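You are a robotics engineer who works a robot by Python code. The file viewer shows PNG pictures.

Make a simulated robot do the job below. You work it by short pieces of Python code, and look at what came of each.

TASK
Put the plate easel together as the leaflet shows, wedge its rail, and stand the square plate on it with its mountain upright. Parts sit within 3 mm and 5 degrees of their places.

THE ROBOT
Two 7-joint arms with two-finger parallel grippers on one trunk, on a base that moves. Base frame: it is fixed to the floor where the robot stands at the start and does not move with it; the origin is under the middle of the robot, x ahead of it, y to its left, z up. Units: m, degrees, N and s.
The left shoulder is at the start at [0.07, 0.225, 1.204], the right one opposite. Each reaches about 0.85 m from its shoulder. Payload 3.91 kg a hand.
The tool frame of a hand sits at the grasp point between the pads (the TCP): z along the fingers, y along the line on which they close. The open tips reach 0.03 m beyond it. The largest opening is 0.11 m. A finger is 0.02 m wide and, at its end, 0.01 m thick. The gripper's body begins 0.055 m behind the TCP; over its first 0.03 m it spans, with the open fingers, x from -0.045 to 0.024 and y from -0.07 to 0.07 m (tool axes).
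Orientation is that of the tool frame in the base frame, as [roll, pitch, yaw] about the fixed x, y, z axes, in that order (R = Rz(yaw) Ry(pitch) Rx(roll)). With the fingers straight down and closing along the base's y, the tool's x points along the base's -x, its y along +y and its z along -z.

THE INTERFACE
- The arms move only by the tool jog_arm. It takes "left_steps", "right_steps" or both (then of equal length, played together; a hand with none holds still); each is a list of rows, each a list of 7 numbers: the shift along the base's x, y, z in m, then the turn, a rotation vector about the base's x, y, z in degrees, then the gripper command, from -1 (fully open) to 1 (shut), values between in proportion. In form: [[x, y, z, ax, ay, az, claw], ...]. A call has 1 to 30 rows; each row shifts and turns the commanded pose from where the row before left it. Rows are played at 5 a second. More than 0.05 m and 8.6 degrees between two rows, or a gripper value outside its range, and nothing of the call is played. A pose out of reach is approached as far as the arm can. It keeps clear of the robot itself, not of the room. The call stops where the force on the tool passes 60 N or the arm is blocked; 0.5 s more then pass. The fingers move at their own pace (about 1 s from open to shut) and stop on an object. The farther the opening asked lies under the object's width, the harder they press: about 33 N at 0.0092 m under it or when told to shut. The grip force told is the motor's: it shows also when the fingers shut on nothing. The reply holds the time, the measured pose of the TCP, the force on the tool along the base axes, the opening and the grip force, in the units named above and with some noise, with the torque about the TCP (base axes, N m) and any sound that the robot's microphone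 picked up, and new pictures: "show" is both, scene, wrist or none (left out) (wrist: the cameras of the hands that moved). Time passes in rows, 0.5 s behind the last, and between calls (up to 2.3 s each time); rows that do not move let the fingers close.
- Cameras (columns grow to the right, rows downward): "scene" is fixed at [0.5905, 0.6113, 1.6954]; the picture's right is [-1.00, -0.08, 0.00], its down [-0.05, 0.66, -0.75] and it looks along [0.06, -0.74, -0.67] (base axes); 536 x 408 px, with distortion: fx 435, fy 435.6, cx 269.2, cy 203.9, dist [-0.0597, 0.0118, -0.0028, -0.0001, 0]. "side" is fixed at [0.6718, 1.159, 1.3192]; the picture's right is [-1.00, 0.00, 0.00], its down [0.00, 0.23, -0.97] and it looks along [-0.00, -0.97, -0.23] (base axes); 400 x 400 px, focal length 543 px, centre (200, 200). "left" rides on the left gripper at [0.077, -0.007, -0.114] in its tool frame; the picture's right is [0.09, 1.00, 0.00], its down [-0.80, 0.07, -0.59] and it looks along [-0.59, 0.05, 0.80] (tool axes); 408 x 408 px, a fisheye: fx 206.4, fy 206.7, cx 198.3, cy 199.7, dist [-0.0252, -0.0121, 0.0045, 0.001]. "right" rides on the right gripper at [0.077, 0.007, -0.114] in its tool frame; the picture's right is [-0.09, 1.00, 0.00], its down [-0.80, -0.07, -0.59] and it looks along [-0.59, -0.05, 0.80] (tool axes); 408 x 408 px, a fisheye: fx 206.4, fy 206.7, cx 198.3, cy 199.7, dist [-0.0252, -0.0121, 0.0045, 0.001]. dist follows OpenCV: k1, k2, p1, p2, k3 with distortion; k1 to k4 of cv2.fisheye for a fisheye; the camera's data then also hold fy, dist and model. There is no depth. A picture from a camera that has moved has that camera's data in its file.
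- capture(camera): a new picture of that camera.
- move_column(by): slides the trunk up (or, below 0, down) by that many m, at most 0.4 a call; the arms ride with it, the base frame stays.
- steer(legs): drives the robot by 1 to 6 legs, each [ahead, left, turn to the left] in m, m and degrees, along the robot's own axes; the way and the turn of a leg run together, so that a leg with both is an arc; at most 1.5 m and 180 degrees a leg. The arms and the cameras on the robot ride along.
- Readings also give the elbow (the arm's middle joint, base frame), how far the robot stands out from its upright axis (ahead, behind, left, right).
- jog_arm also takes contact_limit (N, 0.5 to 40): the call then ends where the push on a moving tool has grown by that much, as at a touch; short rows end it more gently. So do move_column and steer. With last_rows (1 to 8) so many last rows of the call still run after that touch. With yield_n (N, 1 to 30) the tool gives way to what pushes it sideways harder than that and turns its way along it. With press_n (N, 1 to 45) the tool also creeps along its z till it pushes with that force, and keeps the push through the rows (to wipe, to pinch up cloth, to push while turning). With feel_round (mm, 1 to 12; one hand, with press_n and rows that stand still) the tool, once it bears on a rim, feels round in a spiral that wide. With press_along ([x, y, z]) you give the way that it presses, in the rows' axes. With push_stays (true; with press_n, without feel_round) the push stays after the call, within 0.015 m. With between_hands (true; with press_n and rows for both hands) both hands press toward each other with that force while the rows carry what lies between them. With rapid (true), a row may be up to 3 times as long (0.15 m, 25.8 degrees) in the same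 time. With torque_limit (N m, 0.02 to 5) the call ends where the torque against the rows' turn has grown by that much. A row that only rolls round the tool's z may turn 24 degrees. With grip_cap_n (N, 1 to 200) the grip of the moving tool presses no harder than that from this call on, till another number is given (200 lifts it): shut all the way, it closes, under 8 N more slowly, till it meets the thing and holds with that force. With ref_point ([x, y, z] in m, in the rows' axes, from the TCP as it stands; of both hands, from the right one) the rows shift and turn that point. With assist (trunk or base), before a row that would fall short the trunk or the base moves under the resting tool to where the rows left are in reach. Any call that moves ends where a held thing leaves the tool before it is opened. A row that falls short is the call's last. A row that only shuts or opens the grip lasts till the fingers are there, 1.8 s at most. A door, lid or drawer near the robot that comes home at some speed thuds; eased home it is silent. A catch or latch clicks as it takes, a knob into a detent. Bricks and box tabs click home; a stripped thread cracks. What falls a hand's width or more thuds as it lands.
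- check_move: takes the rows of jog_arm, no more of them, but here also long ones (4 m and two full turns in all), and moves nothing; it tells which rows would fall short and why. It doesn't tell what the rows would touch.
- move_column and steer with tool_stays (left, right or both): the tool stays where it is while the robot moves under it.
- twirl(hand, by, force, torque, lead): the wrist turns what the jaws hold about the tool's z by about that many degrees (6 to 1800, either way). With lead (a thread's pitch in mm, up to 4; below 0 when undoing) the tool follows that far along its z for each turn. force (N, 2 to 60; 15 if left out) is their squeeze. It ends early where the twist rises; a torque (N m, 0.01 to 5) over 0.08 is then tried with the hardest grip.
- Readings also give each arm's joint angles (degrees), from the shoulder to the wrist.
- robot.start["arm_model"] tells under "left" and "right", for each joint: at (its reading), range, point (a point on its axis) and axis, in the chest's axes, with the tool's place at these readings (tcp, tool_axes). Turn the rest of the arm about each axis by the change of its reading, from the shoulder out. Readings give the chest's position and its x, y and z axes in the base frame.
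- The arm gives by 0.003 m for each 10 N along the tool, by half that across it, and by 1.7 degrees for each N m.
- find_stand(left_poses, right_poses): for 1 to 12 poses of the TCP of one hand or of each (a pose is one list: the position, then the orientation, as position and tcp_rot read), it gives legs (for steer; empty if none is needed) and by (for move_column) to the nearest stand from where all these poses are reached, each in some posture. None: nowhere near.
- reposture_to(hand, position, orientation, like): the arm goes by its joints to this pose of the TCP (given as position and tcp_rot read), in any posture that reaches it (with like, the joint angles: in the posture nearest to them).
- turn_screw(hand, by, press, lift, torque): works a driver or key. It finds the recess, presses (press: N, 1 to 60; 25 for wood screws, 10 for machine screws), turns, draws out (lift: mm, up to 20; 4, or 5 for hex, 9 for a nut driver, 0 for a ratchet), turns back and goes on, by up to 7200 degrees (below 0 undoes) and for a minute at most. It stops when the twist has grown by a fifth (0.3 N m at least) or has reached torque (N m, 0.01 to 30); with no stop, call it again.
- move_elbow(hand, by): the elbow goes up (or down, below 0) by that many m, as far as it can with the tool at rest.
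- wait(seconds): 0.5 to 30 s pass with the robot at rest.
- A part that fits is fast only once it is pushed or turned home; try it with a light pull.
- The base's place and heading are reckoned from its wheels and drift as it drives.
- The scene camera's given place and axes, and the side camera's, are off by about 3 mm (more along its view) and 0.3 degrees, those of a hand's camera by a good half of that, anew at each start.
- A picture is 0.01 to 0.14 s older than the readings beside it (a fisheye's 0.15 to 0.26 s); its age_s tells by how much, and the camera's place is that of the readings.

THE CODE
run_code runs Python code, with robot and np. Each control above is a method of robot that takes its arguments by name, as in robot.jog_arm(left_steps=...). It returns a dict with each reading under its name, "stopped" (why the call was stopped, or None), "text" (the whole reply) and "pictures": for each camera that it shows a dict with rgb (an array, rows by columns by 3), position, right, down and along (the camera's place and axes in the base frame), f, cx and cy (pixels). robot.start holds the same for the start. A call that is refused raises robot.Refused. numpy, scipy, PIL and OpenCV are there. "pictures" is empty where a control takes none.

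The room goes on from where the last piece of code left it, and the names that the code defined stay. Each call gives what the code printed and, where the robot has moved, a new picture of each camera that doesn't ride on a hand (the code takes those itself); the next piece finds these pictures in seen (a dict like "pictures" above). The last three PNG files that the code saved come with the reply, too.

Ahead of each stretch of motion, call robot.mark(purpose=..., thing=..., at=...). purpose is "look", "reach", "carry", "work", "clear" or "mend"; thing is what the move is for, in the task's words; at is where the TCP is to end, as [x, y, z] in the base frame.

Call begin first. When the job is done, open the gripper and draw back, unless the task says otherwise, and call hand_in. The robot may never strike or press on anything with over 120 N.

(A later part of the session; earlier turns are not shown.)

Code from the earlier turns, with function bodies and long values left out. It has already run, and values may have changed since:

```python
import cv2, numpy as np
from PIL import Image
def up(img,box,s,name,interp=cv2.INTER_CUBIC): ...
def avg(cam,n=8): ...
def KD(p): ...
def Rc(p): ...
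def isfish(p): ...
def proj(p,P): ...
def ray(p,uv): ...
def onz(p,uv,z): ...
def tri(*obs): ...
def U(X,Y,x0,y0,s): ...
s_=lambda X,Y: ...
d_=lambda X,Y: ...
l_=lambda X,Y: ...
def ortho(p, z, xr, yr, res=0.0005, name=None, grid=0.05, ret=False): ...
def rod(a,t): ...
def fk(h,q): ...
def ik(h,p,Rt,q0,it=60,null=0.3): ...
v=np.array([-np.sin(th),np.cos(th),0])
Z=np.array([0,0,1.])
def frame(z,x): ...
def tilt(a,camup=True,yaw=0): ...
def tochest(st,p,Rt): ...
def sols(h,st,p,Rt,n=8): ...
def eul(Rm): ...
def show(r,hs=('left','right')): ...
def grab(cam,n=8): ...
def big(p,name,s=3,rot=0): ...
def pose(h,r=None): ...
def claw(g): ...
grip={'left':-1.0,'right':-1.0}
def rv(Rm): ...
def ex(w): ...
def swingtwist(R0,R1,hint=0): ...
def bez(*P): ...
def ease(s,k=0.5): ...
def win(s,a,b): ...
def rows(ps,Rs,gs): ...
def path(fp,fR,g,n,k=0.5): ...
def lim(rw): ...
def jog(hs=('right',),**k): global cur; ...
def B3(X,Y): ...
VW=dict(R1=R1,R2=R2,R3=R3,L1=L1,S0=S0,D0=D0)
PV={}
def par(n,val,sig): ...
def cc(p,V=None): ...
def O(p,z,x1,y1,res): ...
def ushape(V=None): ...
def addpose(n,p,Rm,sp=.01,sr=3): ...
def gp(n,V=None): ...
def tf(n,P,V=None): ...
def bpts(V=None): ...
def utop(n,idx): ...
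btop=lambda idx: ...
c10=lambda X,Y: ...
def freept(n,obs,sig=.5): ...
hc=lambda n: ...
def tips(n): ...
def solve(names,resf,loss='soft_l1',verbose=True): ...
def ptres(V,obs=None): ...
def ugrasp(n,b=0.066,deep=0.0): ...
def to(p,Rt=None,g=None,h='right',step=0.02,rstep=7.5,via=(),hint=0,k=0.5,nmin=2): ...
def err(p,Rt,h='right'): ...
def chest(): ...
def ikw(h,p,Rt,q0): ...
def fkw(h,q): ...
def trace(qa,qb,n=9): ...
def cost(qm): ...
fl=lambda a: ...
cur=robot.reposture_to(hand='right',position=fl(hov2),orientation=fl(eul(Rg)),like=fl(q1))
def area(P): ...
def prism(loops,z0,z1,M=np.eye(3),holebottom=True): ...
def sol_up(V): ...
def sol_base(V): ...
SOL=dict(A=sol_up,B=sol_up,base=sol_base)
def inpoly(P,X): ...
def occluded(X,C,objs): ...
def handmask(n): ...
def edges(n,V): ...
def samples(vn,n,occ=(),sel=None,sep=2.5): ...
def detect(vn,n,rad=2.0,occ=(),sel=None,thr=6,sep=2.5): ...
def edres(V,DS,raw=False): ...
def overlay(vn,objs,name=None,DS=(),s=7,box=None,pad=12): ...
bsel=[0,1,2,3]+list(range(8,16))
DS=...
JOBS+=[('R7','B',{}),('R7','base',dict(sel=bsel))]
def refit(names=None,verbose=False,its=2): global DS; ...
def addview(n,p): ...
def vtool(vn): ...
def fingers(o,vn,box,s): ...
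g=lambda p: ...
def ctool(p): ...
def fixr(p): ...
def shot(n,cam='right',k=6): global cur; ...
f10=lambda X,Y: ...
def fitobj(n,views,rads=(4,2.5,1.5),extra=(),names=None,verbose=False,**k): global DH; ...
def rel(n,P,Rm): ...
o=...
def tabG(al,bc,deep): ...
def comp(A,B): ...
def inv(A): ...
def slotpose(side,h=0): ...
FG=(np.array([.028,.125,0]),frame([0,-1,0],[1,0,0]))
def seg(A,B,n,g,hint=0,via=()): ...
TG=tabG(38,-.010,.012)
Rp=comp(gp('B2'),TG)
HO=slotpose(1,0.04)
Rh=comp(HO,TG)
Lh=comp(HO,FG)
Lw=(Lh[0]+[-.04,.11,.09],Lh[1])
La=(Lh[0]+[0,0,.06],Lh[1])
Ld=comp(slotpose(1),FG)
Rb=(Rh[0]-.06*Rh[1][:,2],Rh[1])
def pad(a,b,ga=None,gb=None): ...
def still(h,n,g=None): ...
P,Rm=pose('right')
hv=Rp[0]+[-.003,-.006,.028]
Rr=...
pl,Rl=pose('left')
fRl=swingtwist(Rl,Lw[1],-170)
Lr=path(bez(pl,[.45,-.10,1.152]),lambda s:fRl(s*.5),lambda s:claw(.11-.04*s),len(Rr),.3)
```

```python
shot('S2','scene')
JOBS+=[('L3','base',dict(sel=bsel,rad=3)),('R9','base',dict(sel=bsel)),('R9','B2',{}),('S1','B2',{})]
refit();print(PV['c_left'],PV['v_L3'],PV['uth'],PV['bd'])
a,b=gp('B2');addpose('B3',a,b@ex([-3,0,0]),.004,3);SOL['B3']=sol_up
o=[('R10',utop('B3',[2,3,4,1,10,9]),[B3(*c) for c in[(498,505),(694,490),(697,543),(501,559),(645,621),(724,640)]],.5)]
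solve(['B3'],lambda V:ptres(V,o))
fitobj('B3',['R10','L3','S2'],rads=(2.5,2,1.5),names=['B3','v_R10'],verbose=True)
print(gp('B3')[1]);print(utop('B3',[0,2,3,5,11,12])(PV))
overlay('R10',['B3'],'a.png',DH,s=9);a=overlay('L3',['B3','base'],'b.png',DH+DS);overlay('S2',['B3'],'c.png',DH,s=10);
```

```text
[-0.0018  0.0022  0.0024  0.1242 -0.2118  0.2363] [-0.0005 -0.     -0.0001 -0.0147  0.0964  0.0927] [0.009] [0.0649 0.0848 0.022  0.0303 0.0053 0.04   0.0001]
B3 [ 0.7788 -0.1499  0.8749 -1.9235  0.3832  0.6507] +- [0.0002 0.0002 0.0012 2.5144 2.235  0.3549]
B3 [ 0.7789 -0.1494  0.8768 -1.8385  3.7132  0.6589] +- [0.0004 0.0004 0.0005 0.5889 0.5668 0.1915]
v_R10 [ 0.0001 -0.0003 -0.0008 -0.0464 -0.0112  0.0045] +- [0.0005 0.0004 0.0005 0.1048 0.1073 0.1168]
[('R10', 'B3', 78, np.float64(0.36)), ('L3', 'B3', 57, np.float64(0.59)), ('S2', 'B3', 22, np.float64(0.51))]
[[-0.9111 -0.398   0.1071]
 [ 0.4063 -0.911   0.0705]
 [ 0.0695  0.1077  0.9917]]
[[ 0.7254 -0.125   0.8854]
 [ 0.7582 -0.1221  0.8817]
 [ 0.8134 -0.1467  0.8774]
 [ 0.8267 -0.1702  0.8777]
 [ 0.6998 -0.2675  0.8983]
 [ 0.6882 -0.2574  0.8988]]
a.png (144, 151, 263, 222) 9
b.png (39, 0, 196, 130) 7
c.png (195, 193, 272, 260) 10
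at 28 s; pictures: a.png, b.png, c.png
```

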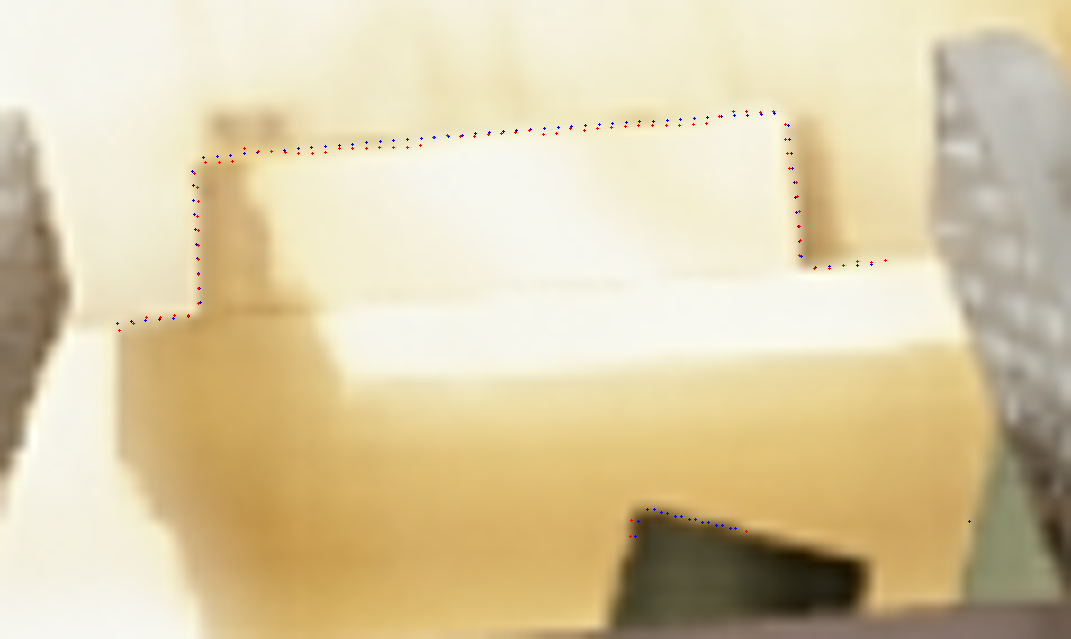

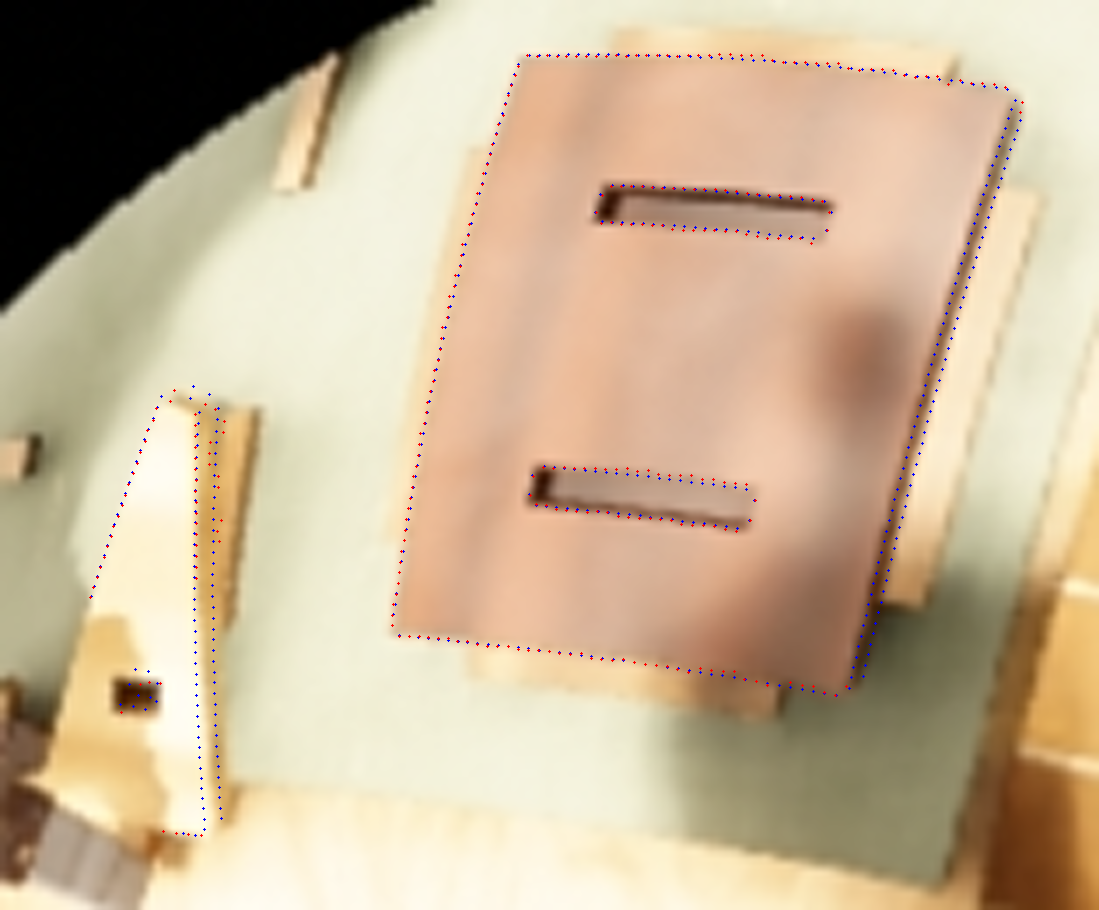

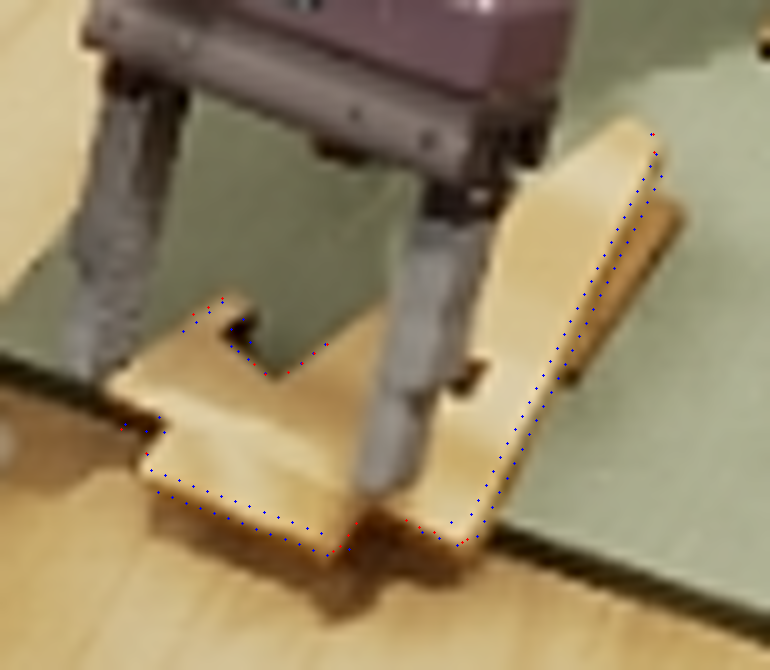

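```python
addpose('B3',*gp('B2'),.001,.7)
fitobj('B3',['R10','L3','S2'],rads=(2,1.5),names=['B3','v_R10'],verbose=True)
a,b=rel('B3',*gp('B2'));print('moved',a*1e3,rv(b));print(utop('B3',[0,2,3,5,11,12])(PV))
a=overlay('S2',['B3'],None,DH,s=10,box=(195,193,272,260));b=overlay('S1',['B2'],None,DS,s=10,box=(195,193,272,260));Image.fromarray(np.hstack([a,b])).save('b.png')
overlay('R10',['B3'],'a.png',DH,s=9);
shot('D2','side');Image.fromarray(np.vstack([up(VW[n]['rgb'],(125,222,205,265),14,'c.png') for n in('D1','D2')])).save('c.png')
```

```text
B3 [ 0.7789 -0.1489  0.8771 -0.4449  0.9328  0.6642] +- [0.0003 0.0003 0.0005 0.4357 0.3972 0.182 ]
v_R10 [-0.     -0.0006 -0.0009 -0.0908  0.0095  0.0308] +- [0.0004 0.0004 0.0005 0.1049 0.1057 0.1146]
[('R10', 'B3', 77, np.float64(0.35)), ('L3', 'B3', 57, np.float64(0.5)), ('S2', 'B3', 20, np.float64(0.5))]
moved [ 0.3031  0.7313 -1.6614] [ 0.8077 -0.5927  0.711 ]
[[ 0.7251 -0.1245  0.8836]
 [ 0.758  -0.1216  0.8807]
 [ 0.8134 -0.1461  0.8786]
 [ 0.8267 -0.1695  0.8797]
 [ 0.6995 -0.2668  0.8991]
 [ 0.6879 -0.2567  0.8991]]
a.png (144, 150, 254, 222) 9
at 28 s; pictures: b.png, a.png, c.png
```

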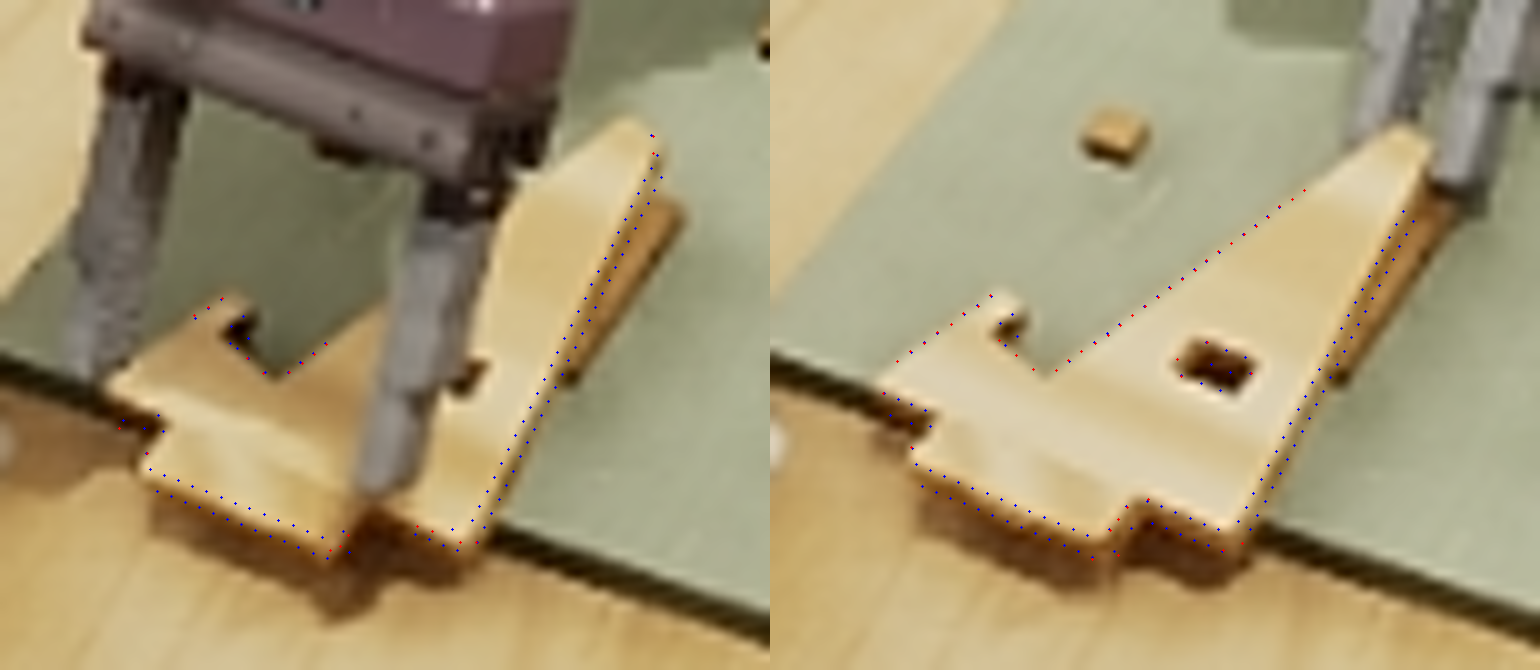

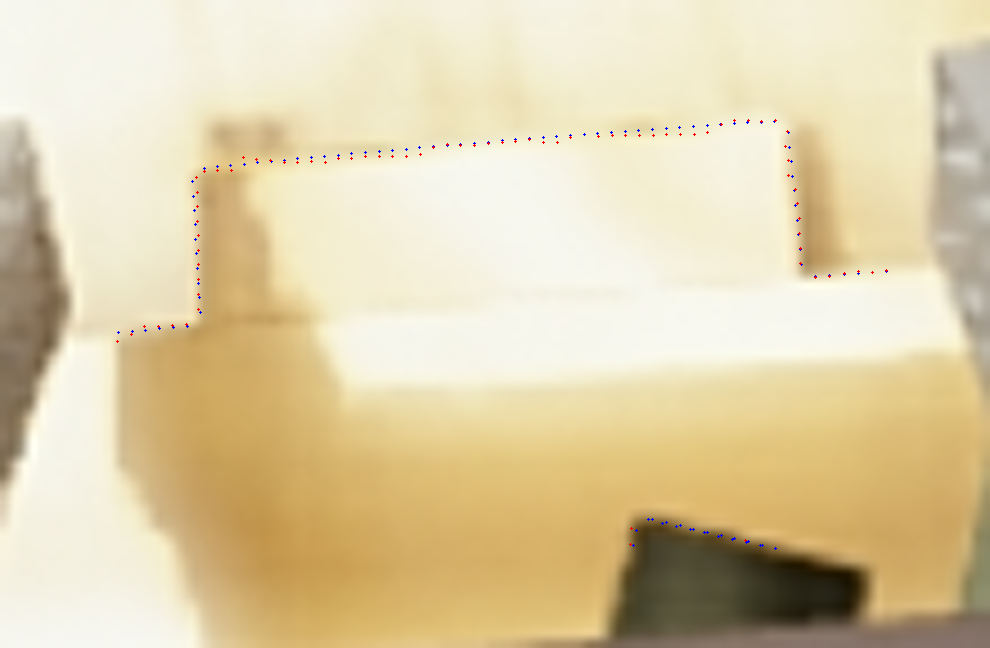

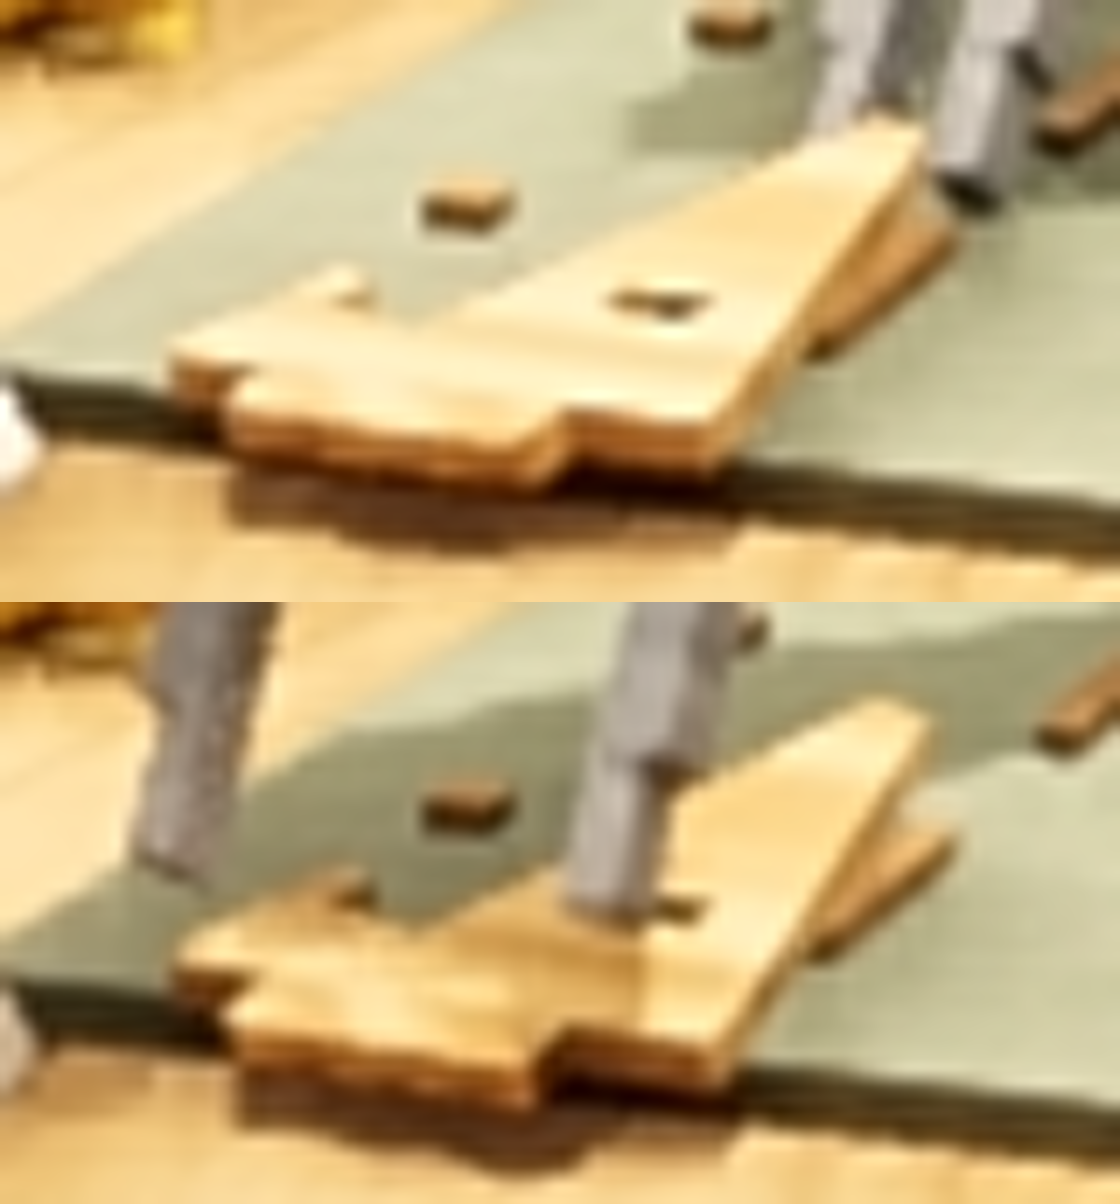

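```python
def aim(vn,T):
    # target for the readings such that the tool, as seen in view vn, reaches T
    h=VW[vn]['cam'];P,Rm=vtool(vn);P0,R0=pose(h,VW[vn]['r']);return T[0]-P+P0,T[1]@Rm.T@R0
TG=tabG(38,-.0105,.0105);Rp=comp(gp('B3'),TG);T=aim('R10',Rp)
rw=to(*T,claw(.072),step=.008,via=[T[0]+[0,0,.018]]);print(lim(rw),robot.check_move(right_steps=rw)['text'])
jog(right_steps=rw,contact_limit=4);shot('R11');err(*T)
addpose('H',*gp('B3'),.0003,.3);fitobj('H',['R11'],names=['H','v_R11'],verbose=True)
P,Rm=comp(inv(gp('H')),vtool('R11'));print('corner in part',(P+Rm@[-.01,0,.03])*1e3,rv(Rm@TG[1].T))
overlay('R11',['H'],'a.png',DH,s=9,pad=25);
```

```text
(5, np.float64(0.0076), np.float64(0.33)) every row is in reach
t 30.5 stopped None
right [0.7792, -0.1475, 0.8998] [-177.7, -31.0, 64.9] F [0.1, 1.8, 0.1] T [0.01, -0.01, 0.05] gap 0.071 0.1 q [80.6, -5.5, -106.2, 22.9, -47.8, 27.7, -115.4]
["right joints allow a turn about the tool's z of: [290.0, -100.0]"]
err mm [-1.2  0.6  0.2] deg [-0.12  0.04  0.12]
H [ 0.7786 -0.149   0.8769 -0.024  -0.0016 -0.2588] +- [0.0003 0.0003 0.0003 0.2987 0.2998 0.2296]
v_R11 [ 0.0008 -0.001  -0.0008 -0.1194 -0.0874  0.0392] +- [0.0004 0.0004 0.0005 0.1081 0.1075 0.1159]
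[('R11', 'H', 72, np.float64(0.47))]
corner in part [  0.0506 -11.1655  -5.8334] [0.0949 0.1472 0.3716]
a.png (131, 143, 265, 219) 9
at 31 s; pictures: scene, side, a.png
```

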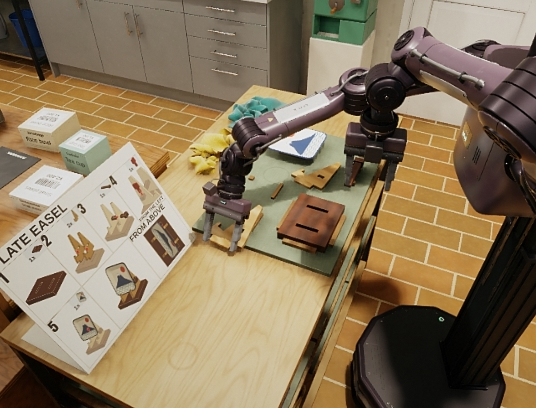

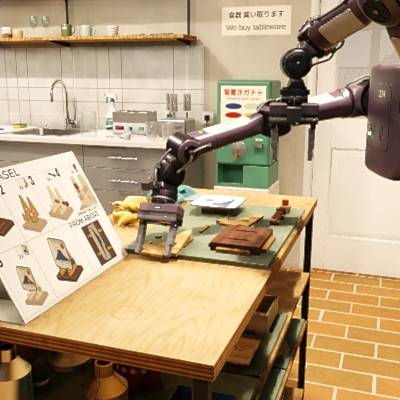

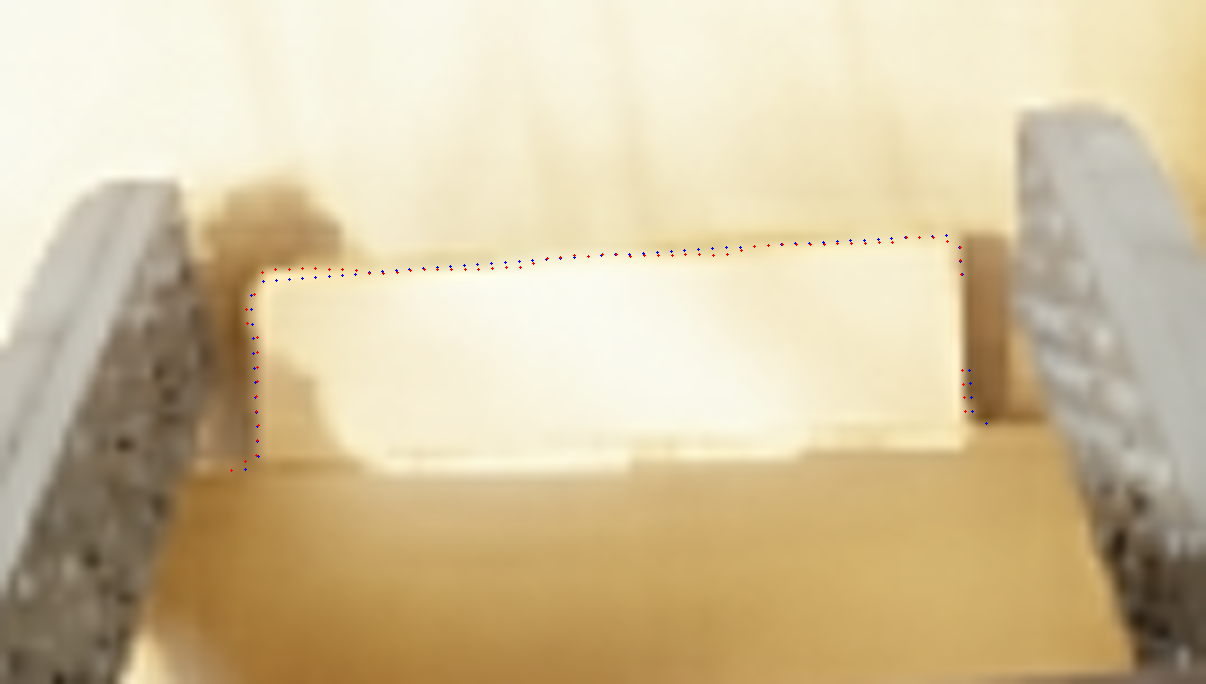

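```python
jog(right_steps=[[0]*6+[1]],grip_cap_n=30);shot('R12')
addpose('H',*gp('H'),.002,2);fitobj('H',['R12'],verbose=True)
overlay('R12',['H'],'a.png',DH,s=9,box=(131,143,265,219));
```

```text
t 31.6 stopped None
right [0.7795, -0.1474, 0.8993] [-177.6, -30.9, 64.9] F [-0.1, 0.8, -0.8] T [-0.02, -0.02, -0.03] gap 0.0594 33.1 q [80.6, -6.1, -107.0, 21.9, -47.8, 28.5, -115.3]
["right joints allow a turn about the tool's z of: [290.0, -100.0]"]
H [ 0.7786 -0.1491  0.8769 -0.0039  0.0213 -0.4584] +- [0.0018 0.0009 0.002  1.9989 1.9975 0.5242]
[('R12', 'H', 44, np.float64(0.35))]
a.png (131, 143, 265, 219) 9
at 32 s; pictures: scene, side, a.png
```

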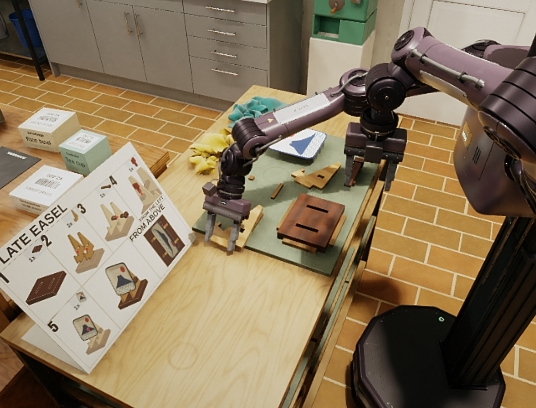

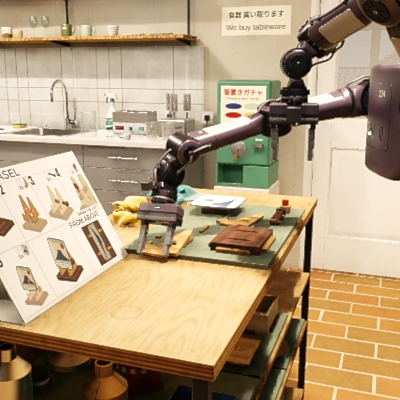

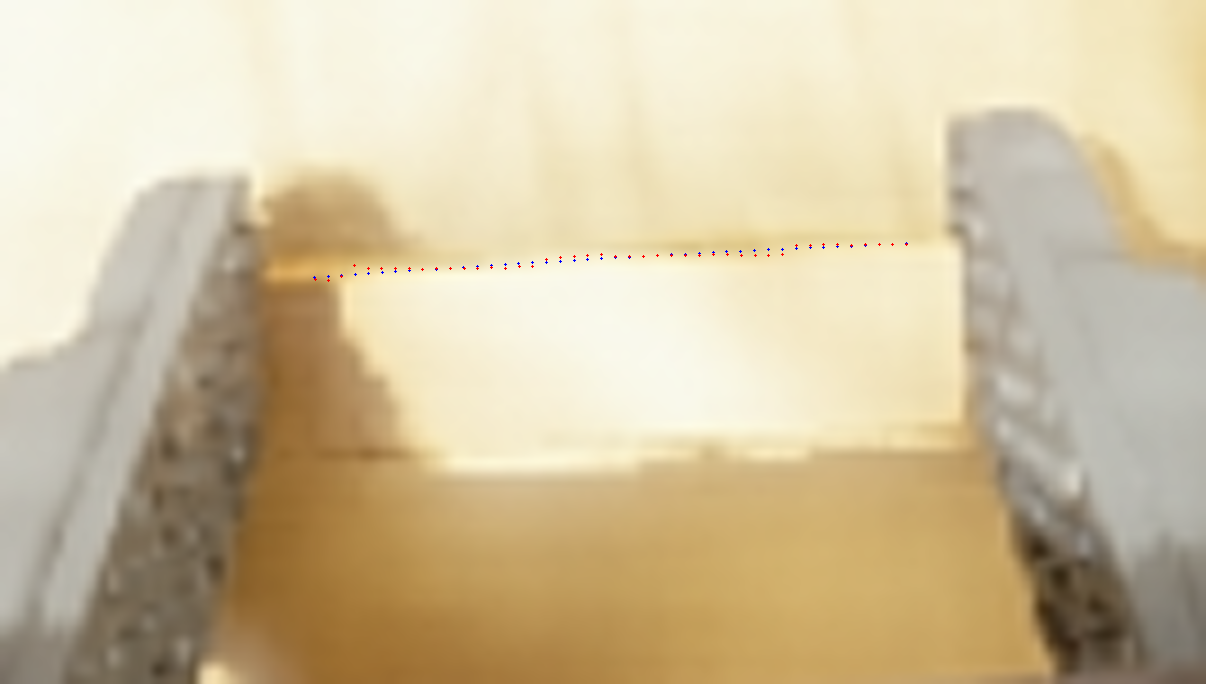

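```python
PV['v_R12']=PV['v_R11'].copy()
GH=comp(inv(vtool('R11')),gp('H'))  # part in right tool
def upts(): s=ushape();return np.vstack([np.c_[s,np.full(17,z)] for z in(-.0045,.0045)])
def boxpts(b): return np.stack(np.meshgrid(*b),-1).reshape(-1,3)
def handpts(g): return np.vstack([boxpts([(-.01,.01),(-g/2-.01,g/2+.01),(0,.03)]),boxpts([(-.045,.024),(-.07,.07),(-.1,-.055)]),boxpts([(.055,.1),(-.025,.025),(-.137,-.092)]),boxpts([(-.045,.045),(-.045,.045),(-.24,-.1)])])
def play(rw,T):
    o=[T]
    for r_ in rw: o.append((o[-1][0]+r_[:3],ex(r_[3:6])@o[-1][1]))
    return o
def low(T,X): W=X@T[1].T+T[0];return W[W[:,2].argmin()]
HO=slotpose(1,0.042);Rh=comp(HO,inv(GH));P,Rm=pose('right')
fp=bez(P,P+[-.01,-.005,.10],Rh[0]+[.06,0,.08],Rh[0]);fr=swingtwist(Rm,Rh[1],180)
rw=path(fp,lambda s:fr(ease(np.clip((s-.08)/.92,0,1),.15)),1,30,.15);print(lim(rw))
for T in play(rw,(P,Rm))[::2]: print(T[0],'part',low(comp(T,GH),upts()),'hand',low(T,handpts(.06)),'tip',comp(T,GH)[0]+comp(T,GH)[1]@[.03,.14,0])
robot.mark(purpose='carry',thing='the left upright of the easel',at=fl(Rh[0]))
jog(right_steps=rw[:5]);rwrest=rw[5:]
shot('R13');shot('S3','scene');shot('D3','side');shot('L4','left')
addpose('H',*comp(vtool('R13'),GH),.002,2)
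a=overlay('S3',['H'],None,s=8,pad=15);b=overlay('D3',['H'],None,s=8,pad=15);c=overlay('L4',['H'],None,s=6)
def hcat(ims,name):
    H=max(i.shape[0] for i in ims);Image.fromarray(np.hstack([np.pad(i,((0,H-i.shape[0]),(0,4),(0,0))) for i in ims])).save(name)
hcat([a,b,c],'a.png')
```

```text
(30, np.float64(0.011), np.float64(7.36))
[ 0.781  -0.146   0.9003] part [ 0.8125 -0.1476  0.8691] hand [ 0.8194 -0.1554  0.8681] tip [ 0.6944 -0.2633  0.8949]
[ 0.7778 -0.1475  0.917 ] part [ 0.8093 -0.149   0.8858] hand [ 0.8162 -0.1569  0.8848] tip [ 0.6912 -0.2647  0.9116]
[ 0.7714 -0.1501  0.9329] part [ 0.8117 -0.1783  0.8997] hand [ 0.807  -0.162   0.8984] tip [ 0.6733 -0.2579  0.9284]
[ 0.7619 -0.1539  0.9474] part [ 0.7939 -0.1859  0.9091] hand [ 0.7918 -0.1691  0.9091] tip [ 0.647  -0.2438  0.9468]
[ 0.7493 -0.1587  0.9602] part [ 0.7711 -0.1929  0.9169] hand [ 0.7721 -0.176   0.918 ] tip [ 0.6206 -0.2269  0.9671]
[ 0.7339 -0.1644  0.9709] part [ 0.744  -0.1982  0.9233] hand [ 0.7484 -0.182   0.9253] tip [ 0.5961 -0.2084  0.9892]
[ 0.7163 -0.1707  0.9792] part [ 0.7137 -0.2015  0.9286] hand [ 0.7214 -0.1866  0.9311] tip [ 0.5756 -0.1896  1.013 ]
[ 0.6969 -0.1775  0.985 ] part [ 0.6818 -0.2022  0.9332] hand [ 0.6926 -0.1893  0.9356] tip [ 0.5608 -0.1727  1.0372]
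[ 0.6764 -0.1843  0.988 ] part [ 0.6499 -0.2005  0.9375] hand [ 0.6819 -0.1972  0.939 ] tip [ 0.5522 -0.1596  1.0605]
[ 0.6555 -0.1908  0.9882] part [ 0.6195 -0.1969  0.9415] hand [ 0.6514 -0.1995  0.9381] tip [ 0.5498 -0.1518  1.0809]
[ 0.6348 -0.1969  0.9857] part [ 0.592  -0.192   0.9449] hand [ 0.6221 -0.1997  0.9364] tip [ 0.5525 -0.1499  1.0966]
[ 0.615  -0.2021  0.9805] part [ 0.595  -0.1837  0.9454] hand [ 0.5952 -0.1981  0.9337] tip [ 0.5587 -0.1538  1.1061]
[ 0.5968 -0.2064  0.9729] part [ 0.5752 -0.182   0.9427] hand [ 0.5714 -0.1951  0.9301] tip [ 0.5669 -0.1622  1.1087]
[ 0.5805 -0.2095  0.9631] part [ 0.5588 -0.18    0.938 ] hand [ 0.5515 -0.1913  0.9252] tip [ 0.5756 -0.1738  1.1044]
[ 0.5665 -0.2113  0.9514] part [ 0.5457 -0.1776  0.9314] hand [ 0.5355 -0.187   0.919 ] tip [ 0.5839 -0.1866  1.0941]
[ 0.555  -0.2119  0.9384] part [ 0.5359 -0.1749  0.923 ] hand [ 0.5234 -0.1823  0.9115] tip [ 0.5912 -0.1993  1.0791]
t 33.0 stopped stopped in row 5 (right hand): the held thing left the tool; the commanded pose is now the measured one
right [0.7656, -0.1549, 0.9362] [-171.3, -30.9, 52.8] F [0.1, 0.4, 0.0] T [-0.01, 0.0, 0.01] gap 0.0001 23.9 q [82.5, 5.3, -94.8, 40.6, -53.1, 16.4, -105.8]
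["right joints allow a turn about the tool's z of: [360.0, -110.0]", 'stopped in row 5 (right hand): the held thing left the tool; the commanded pose is now the measured one']
at 33 s; pictures: scene, side, a.png
```

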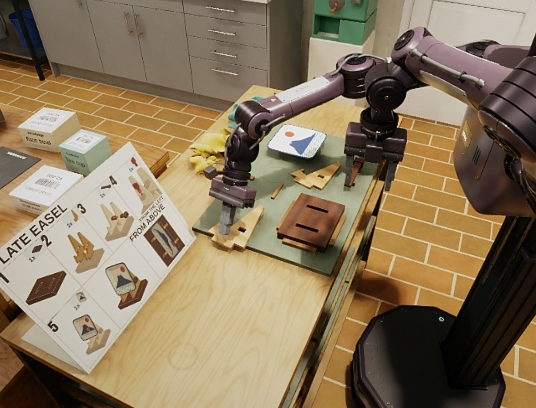

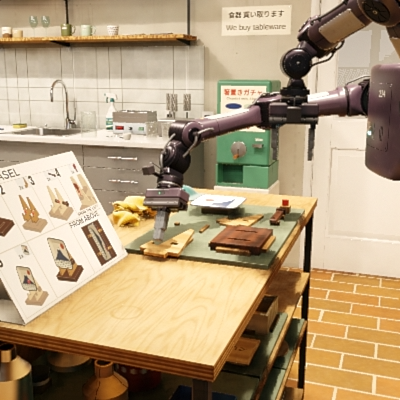

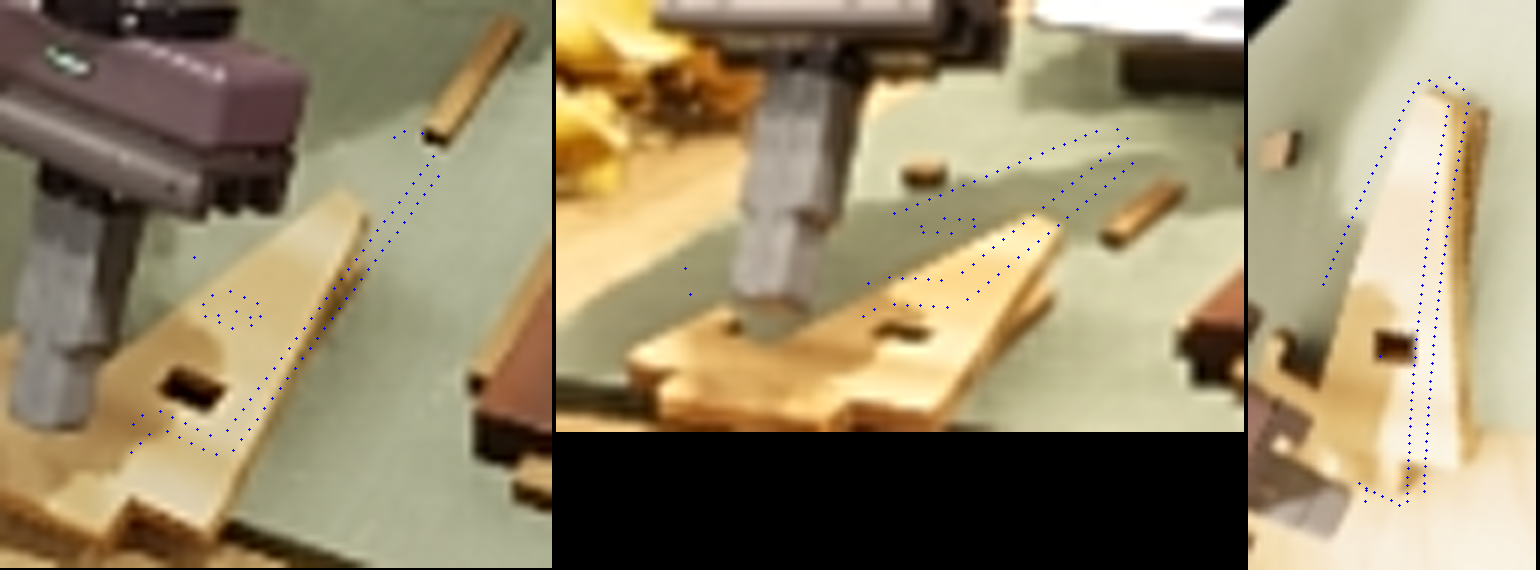

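```python
T=comp(inv(vtool('R9')),gp('B2'));X=upts()@T[1].T+T[0];print('tip in tool, first grip\n',X[[11,12,28,29]]*1e3)
X=upts()@GH[1].T+GH[0];print('tab in tool\n',X[[1,2,3,4,18,19,20,21]]*1e3)
print(cur['text'])
big(VW['R13'],'a.png')
hcat([up(VW[n]['rgb'],(195,193,272,260),10,'b.png') for n in('S2','S3')],'b.png')
Image.fromarray(np.vstack([up(VW[n]['rgb'],(125,222,205,265),14,'c.png') for n in('D2','D3')])).save('c.png')
```

```text
tip in tool, first grip
 [[ 0.2121  7.0776 23.7805]
 [ 2.252  -7.5742 27.9779]
 [ 7.1439  6.4093 18.0793]
 [ 9.1837 -8.2424 22.2767]]
tab in tool
 [[-17.6786 -30.3328  22.2083]
 [ -5.0004 -30.1015  32.0791]
 [ -5.8314  30.5122  31.7256]
 [-18.5095  30.2808  21.8548]
 [-12.1501 -30.2984  15.1066]
 [  0.5281 -30.0671  24.9774]
 [ -0.3028  30.5466  24.6239]
 [-12.981   30.3152  14.7531]]
t: 33.0
left_position: [0.4494, -0.0983, 1.1513]
left_tcp_rot: [179.9, 0.1, -99.8]
left_contact_force: [0.1, -0.3, 0.7]
left_torque: [-0.02, 0.01, 0.01]
left_finger_gap: 0.0698
left_finger_force: 0.1
left_joint angles: [141.3, 30.2, -110.2, 123.9, -71.2, 40.1, -97.3]
left_elbow: [0.3313, 0.1705, 1.4569]
right_position: [0.7656, -0.1549, 0.9362]
right_tcp_rot: [-171.3, -30.9, 52.8]
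right_contact_force: [0.1, 0.4, 0.0]
right_torque: [-0.01, 0.0, 0.01]
right_finger_gap: 0.0001
right_finger_force: 23.9
right_joint angles: [82.5, 5.3, -94.8, 40.6, -53.1, 16.4, -105.8]
right_elbow: [0.4556, -0.4162, 1.2136]
right joints allow a turn about the tool's z of: [360.0, -110.0]
trunk travel left (down, up): [-0.749, 0.191]
robot x, y, heading: [0.0924, -0.1873, -0.3]
stands out: [0.725, 0.265, 0.431, 0.303]
chest position: [0.0947, -0.1858, 1.2537]
chest axes: [[1.0, 0.0012, -0.0045], [-0.0012, 1.0, -0.0001], [0.0045, 0.0001, 1.0]]
stopped in row 5 (right hand): the held thing left the tool; the commanded pose is now the measured one
at 33 s; pictures: a.png, b.png, c.png
```

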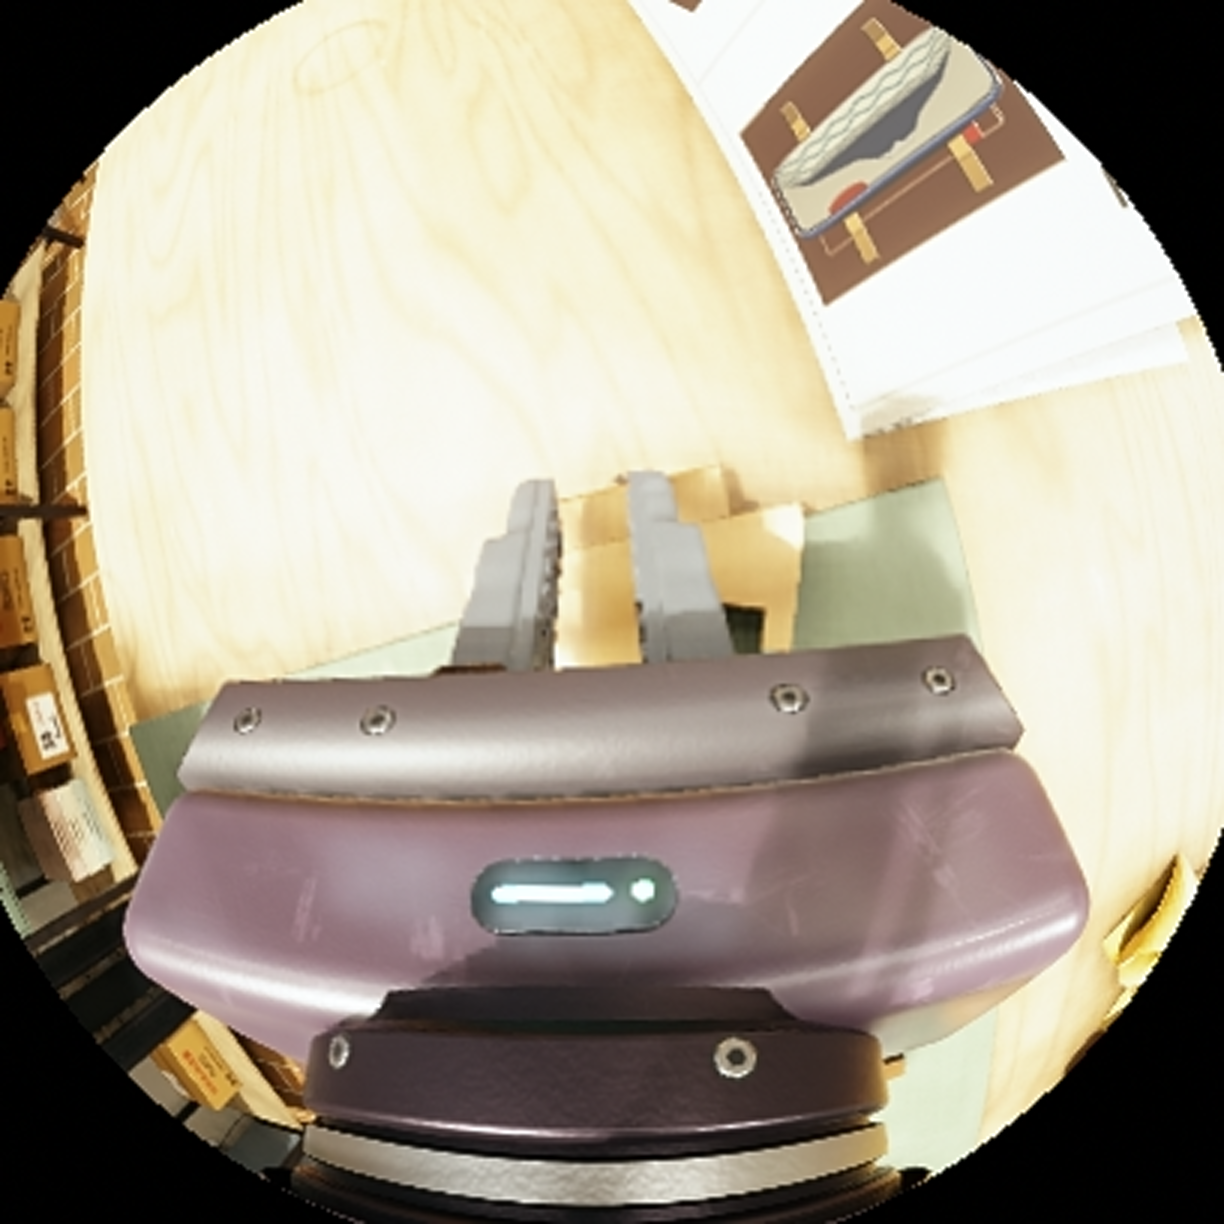

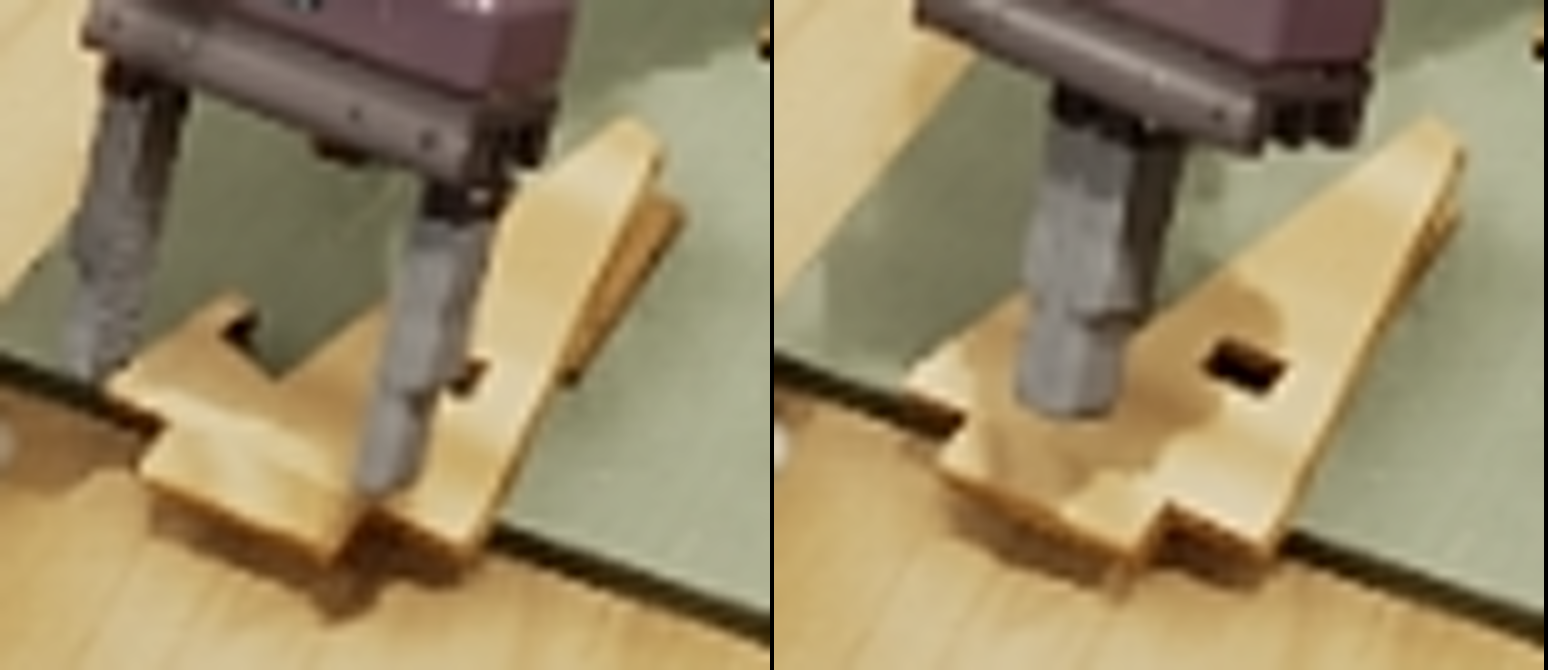

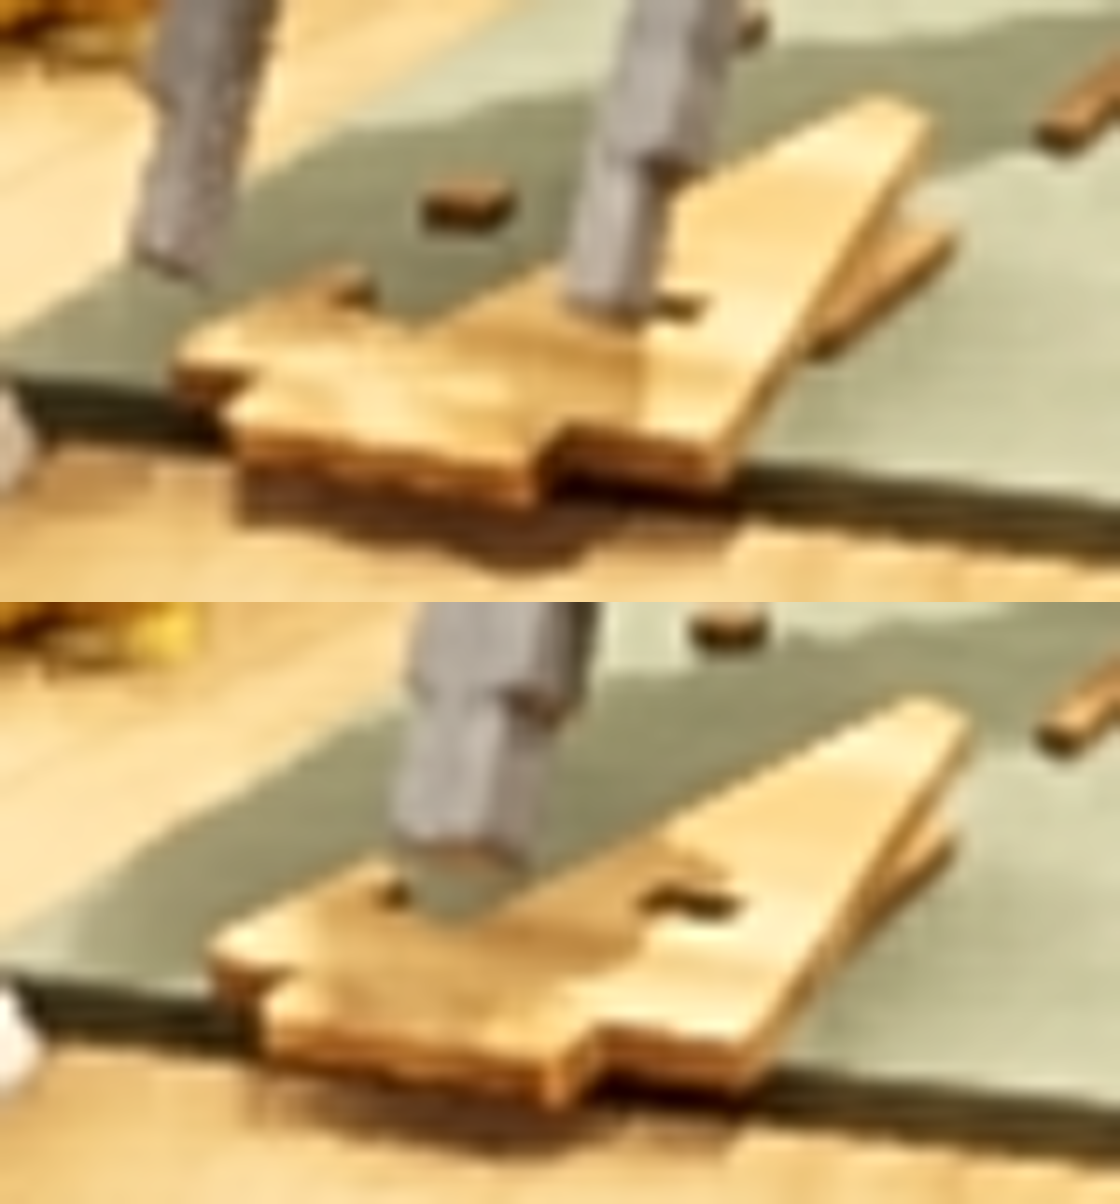

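```python
shot('R14');shot('S4','scene');shot('D4','side');shot('L5','left')
a,b=gp('B3');addpose('B4',a+[-.0075,-.0006,0],b,.003,1.5);SOL['B4']=sol_up
fitobj('B4',['R14','L5','S4','D4'],rads=(2.5,2,1.5),extra=[('L5','base',dict(sel=bsel))],names=['B4','v_R14','v_L5'],verbose=True)
print(utop('B4',[0,2,3,5,11,12])(PV))
overlay('R14',['B4'],'a.png',DH,s=9,pad=25);hcat([overlay(n,['B4'],None,DH,s=8) for n in('S4','D4','L5')],'b.png')
for al in(30,33,35,38):
    p_,R_=comp(gp('B4'),tabG(al,-.0105,.012));print(al,p_,ikw('right',p_,R_,cur['right_joint angles'])[:2],robot.check_move(right_steps=to(p_,R_,step=.05))['text'],low((p_,R_),handpts(.07)))
```

```text
B4 [ 0.773  -0.1486  0.8777 -3.5246 -1.2789 -1.353 ] +- [0.0002 0.0003 0.0002 0.2569 0.2942 0.2202]
v_R14 [ 0.0001 -0.0005 -0.0001 -0.0513 -0.0125  0.0469] +- [0.0004 0.0004 0.0005 0.1044 0.1034 0.1162]
v_L5 [-0.0004 -0.0003 -0.0003 -0.0936  0.0696  0.0757] +- [0.0005 0.0005 0.0005 0.0733 0.0759 0.0807]
[('R14', 'B4', 69, np.float64(0.48)), ('L5', 'B4', 35, np.float64(0.19)), ('S4', 'B4', 25, np.float64(0.24)), ('D4', 'B4', 65, np.float64(0.3)), ('L5', 'base', 233, np.float64(0.28))]
[[ 0.7197 -0.1226  0.8815]
 [ 0.7527 -0.1206  0.8792]
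 [ 0.8075 -0.1465  0.8798]
 [ 0.8202 -0.1701  0.8827]
 [ 0.6903 -0.263   0.9051]
 [ 0.679  -0.2527  0.9042]]
a.png (127, 129, 292, 233) 9
30 [ 0.7762 -0.1413  0.9002] (array([  84.8421,  -14.6916, -138.624 ,   20.6524,  -35.4782,   43.0324,  -88.2598]), np.float64(1.6886089307933229e-09)) every row is in reach [ 0.7363 -0.1212  0.8681]
33 [ 0.7755 -0.1428  0.9001] (array([  84.3725,  -11.0274, -126.3652,   23.2093,  -41.5329,   35.272 ,  -98.3231]), np.float64(7.273586304039687e-11)) every row is in reach [ 0.7363 -0.1212  0.8681]
35 [ 0.775  -0.1438  0.9   ] (array([  83.6083,   -8.2681, -118.5253,   25.2702,  -44.3029,   30.0203, -104.0307]), np.float64(6.434105049416e-12)) every row is in reach [ 0.7363 -0.1212  0.8681]
38 [ 0.7743 -0.1453  0.8997] (array([  82.1079,   -3.8525, -108.9944,   29.4013,  -46.0565,   23.2871, -109.9731]), np.float64(9.117253957409588e-14)) every row is in reach [ 0.7363 -0.1212  0.8681]
at 33 s; pictures: scene, side, a.png, b.png
```

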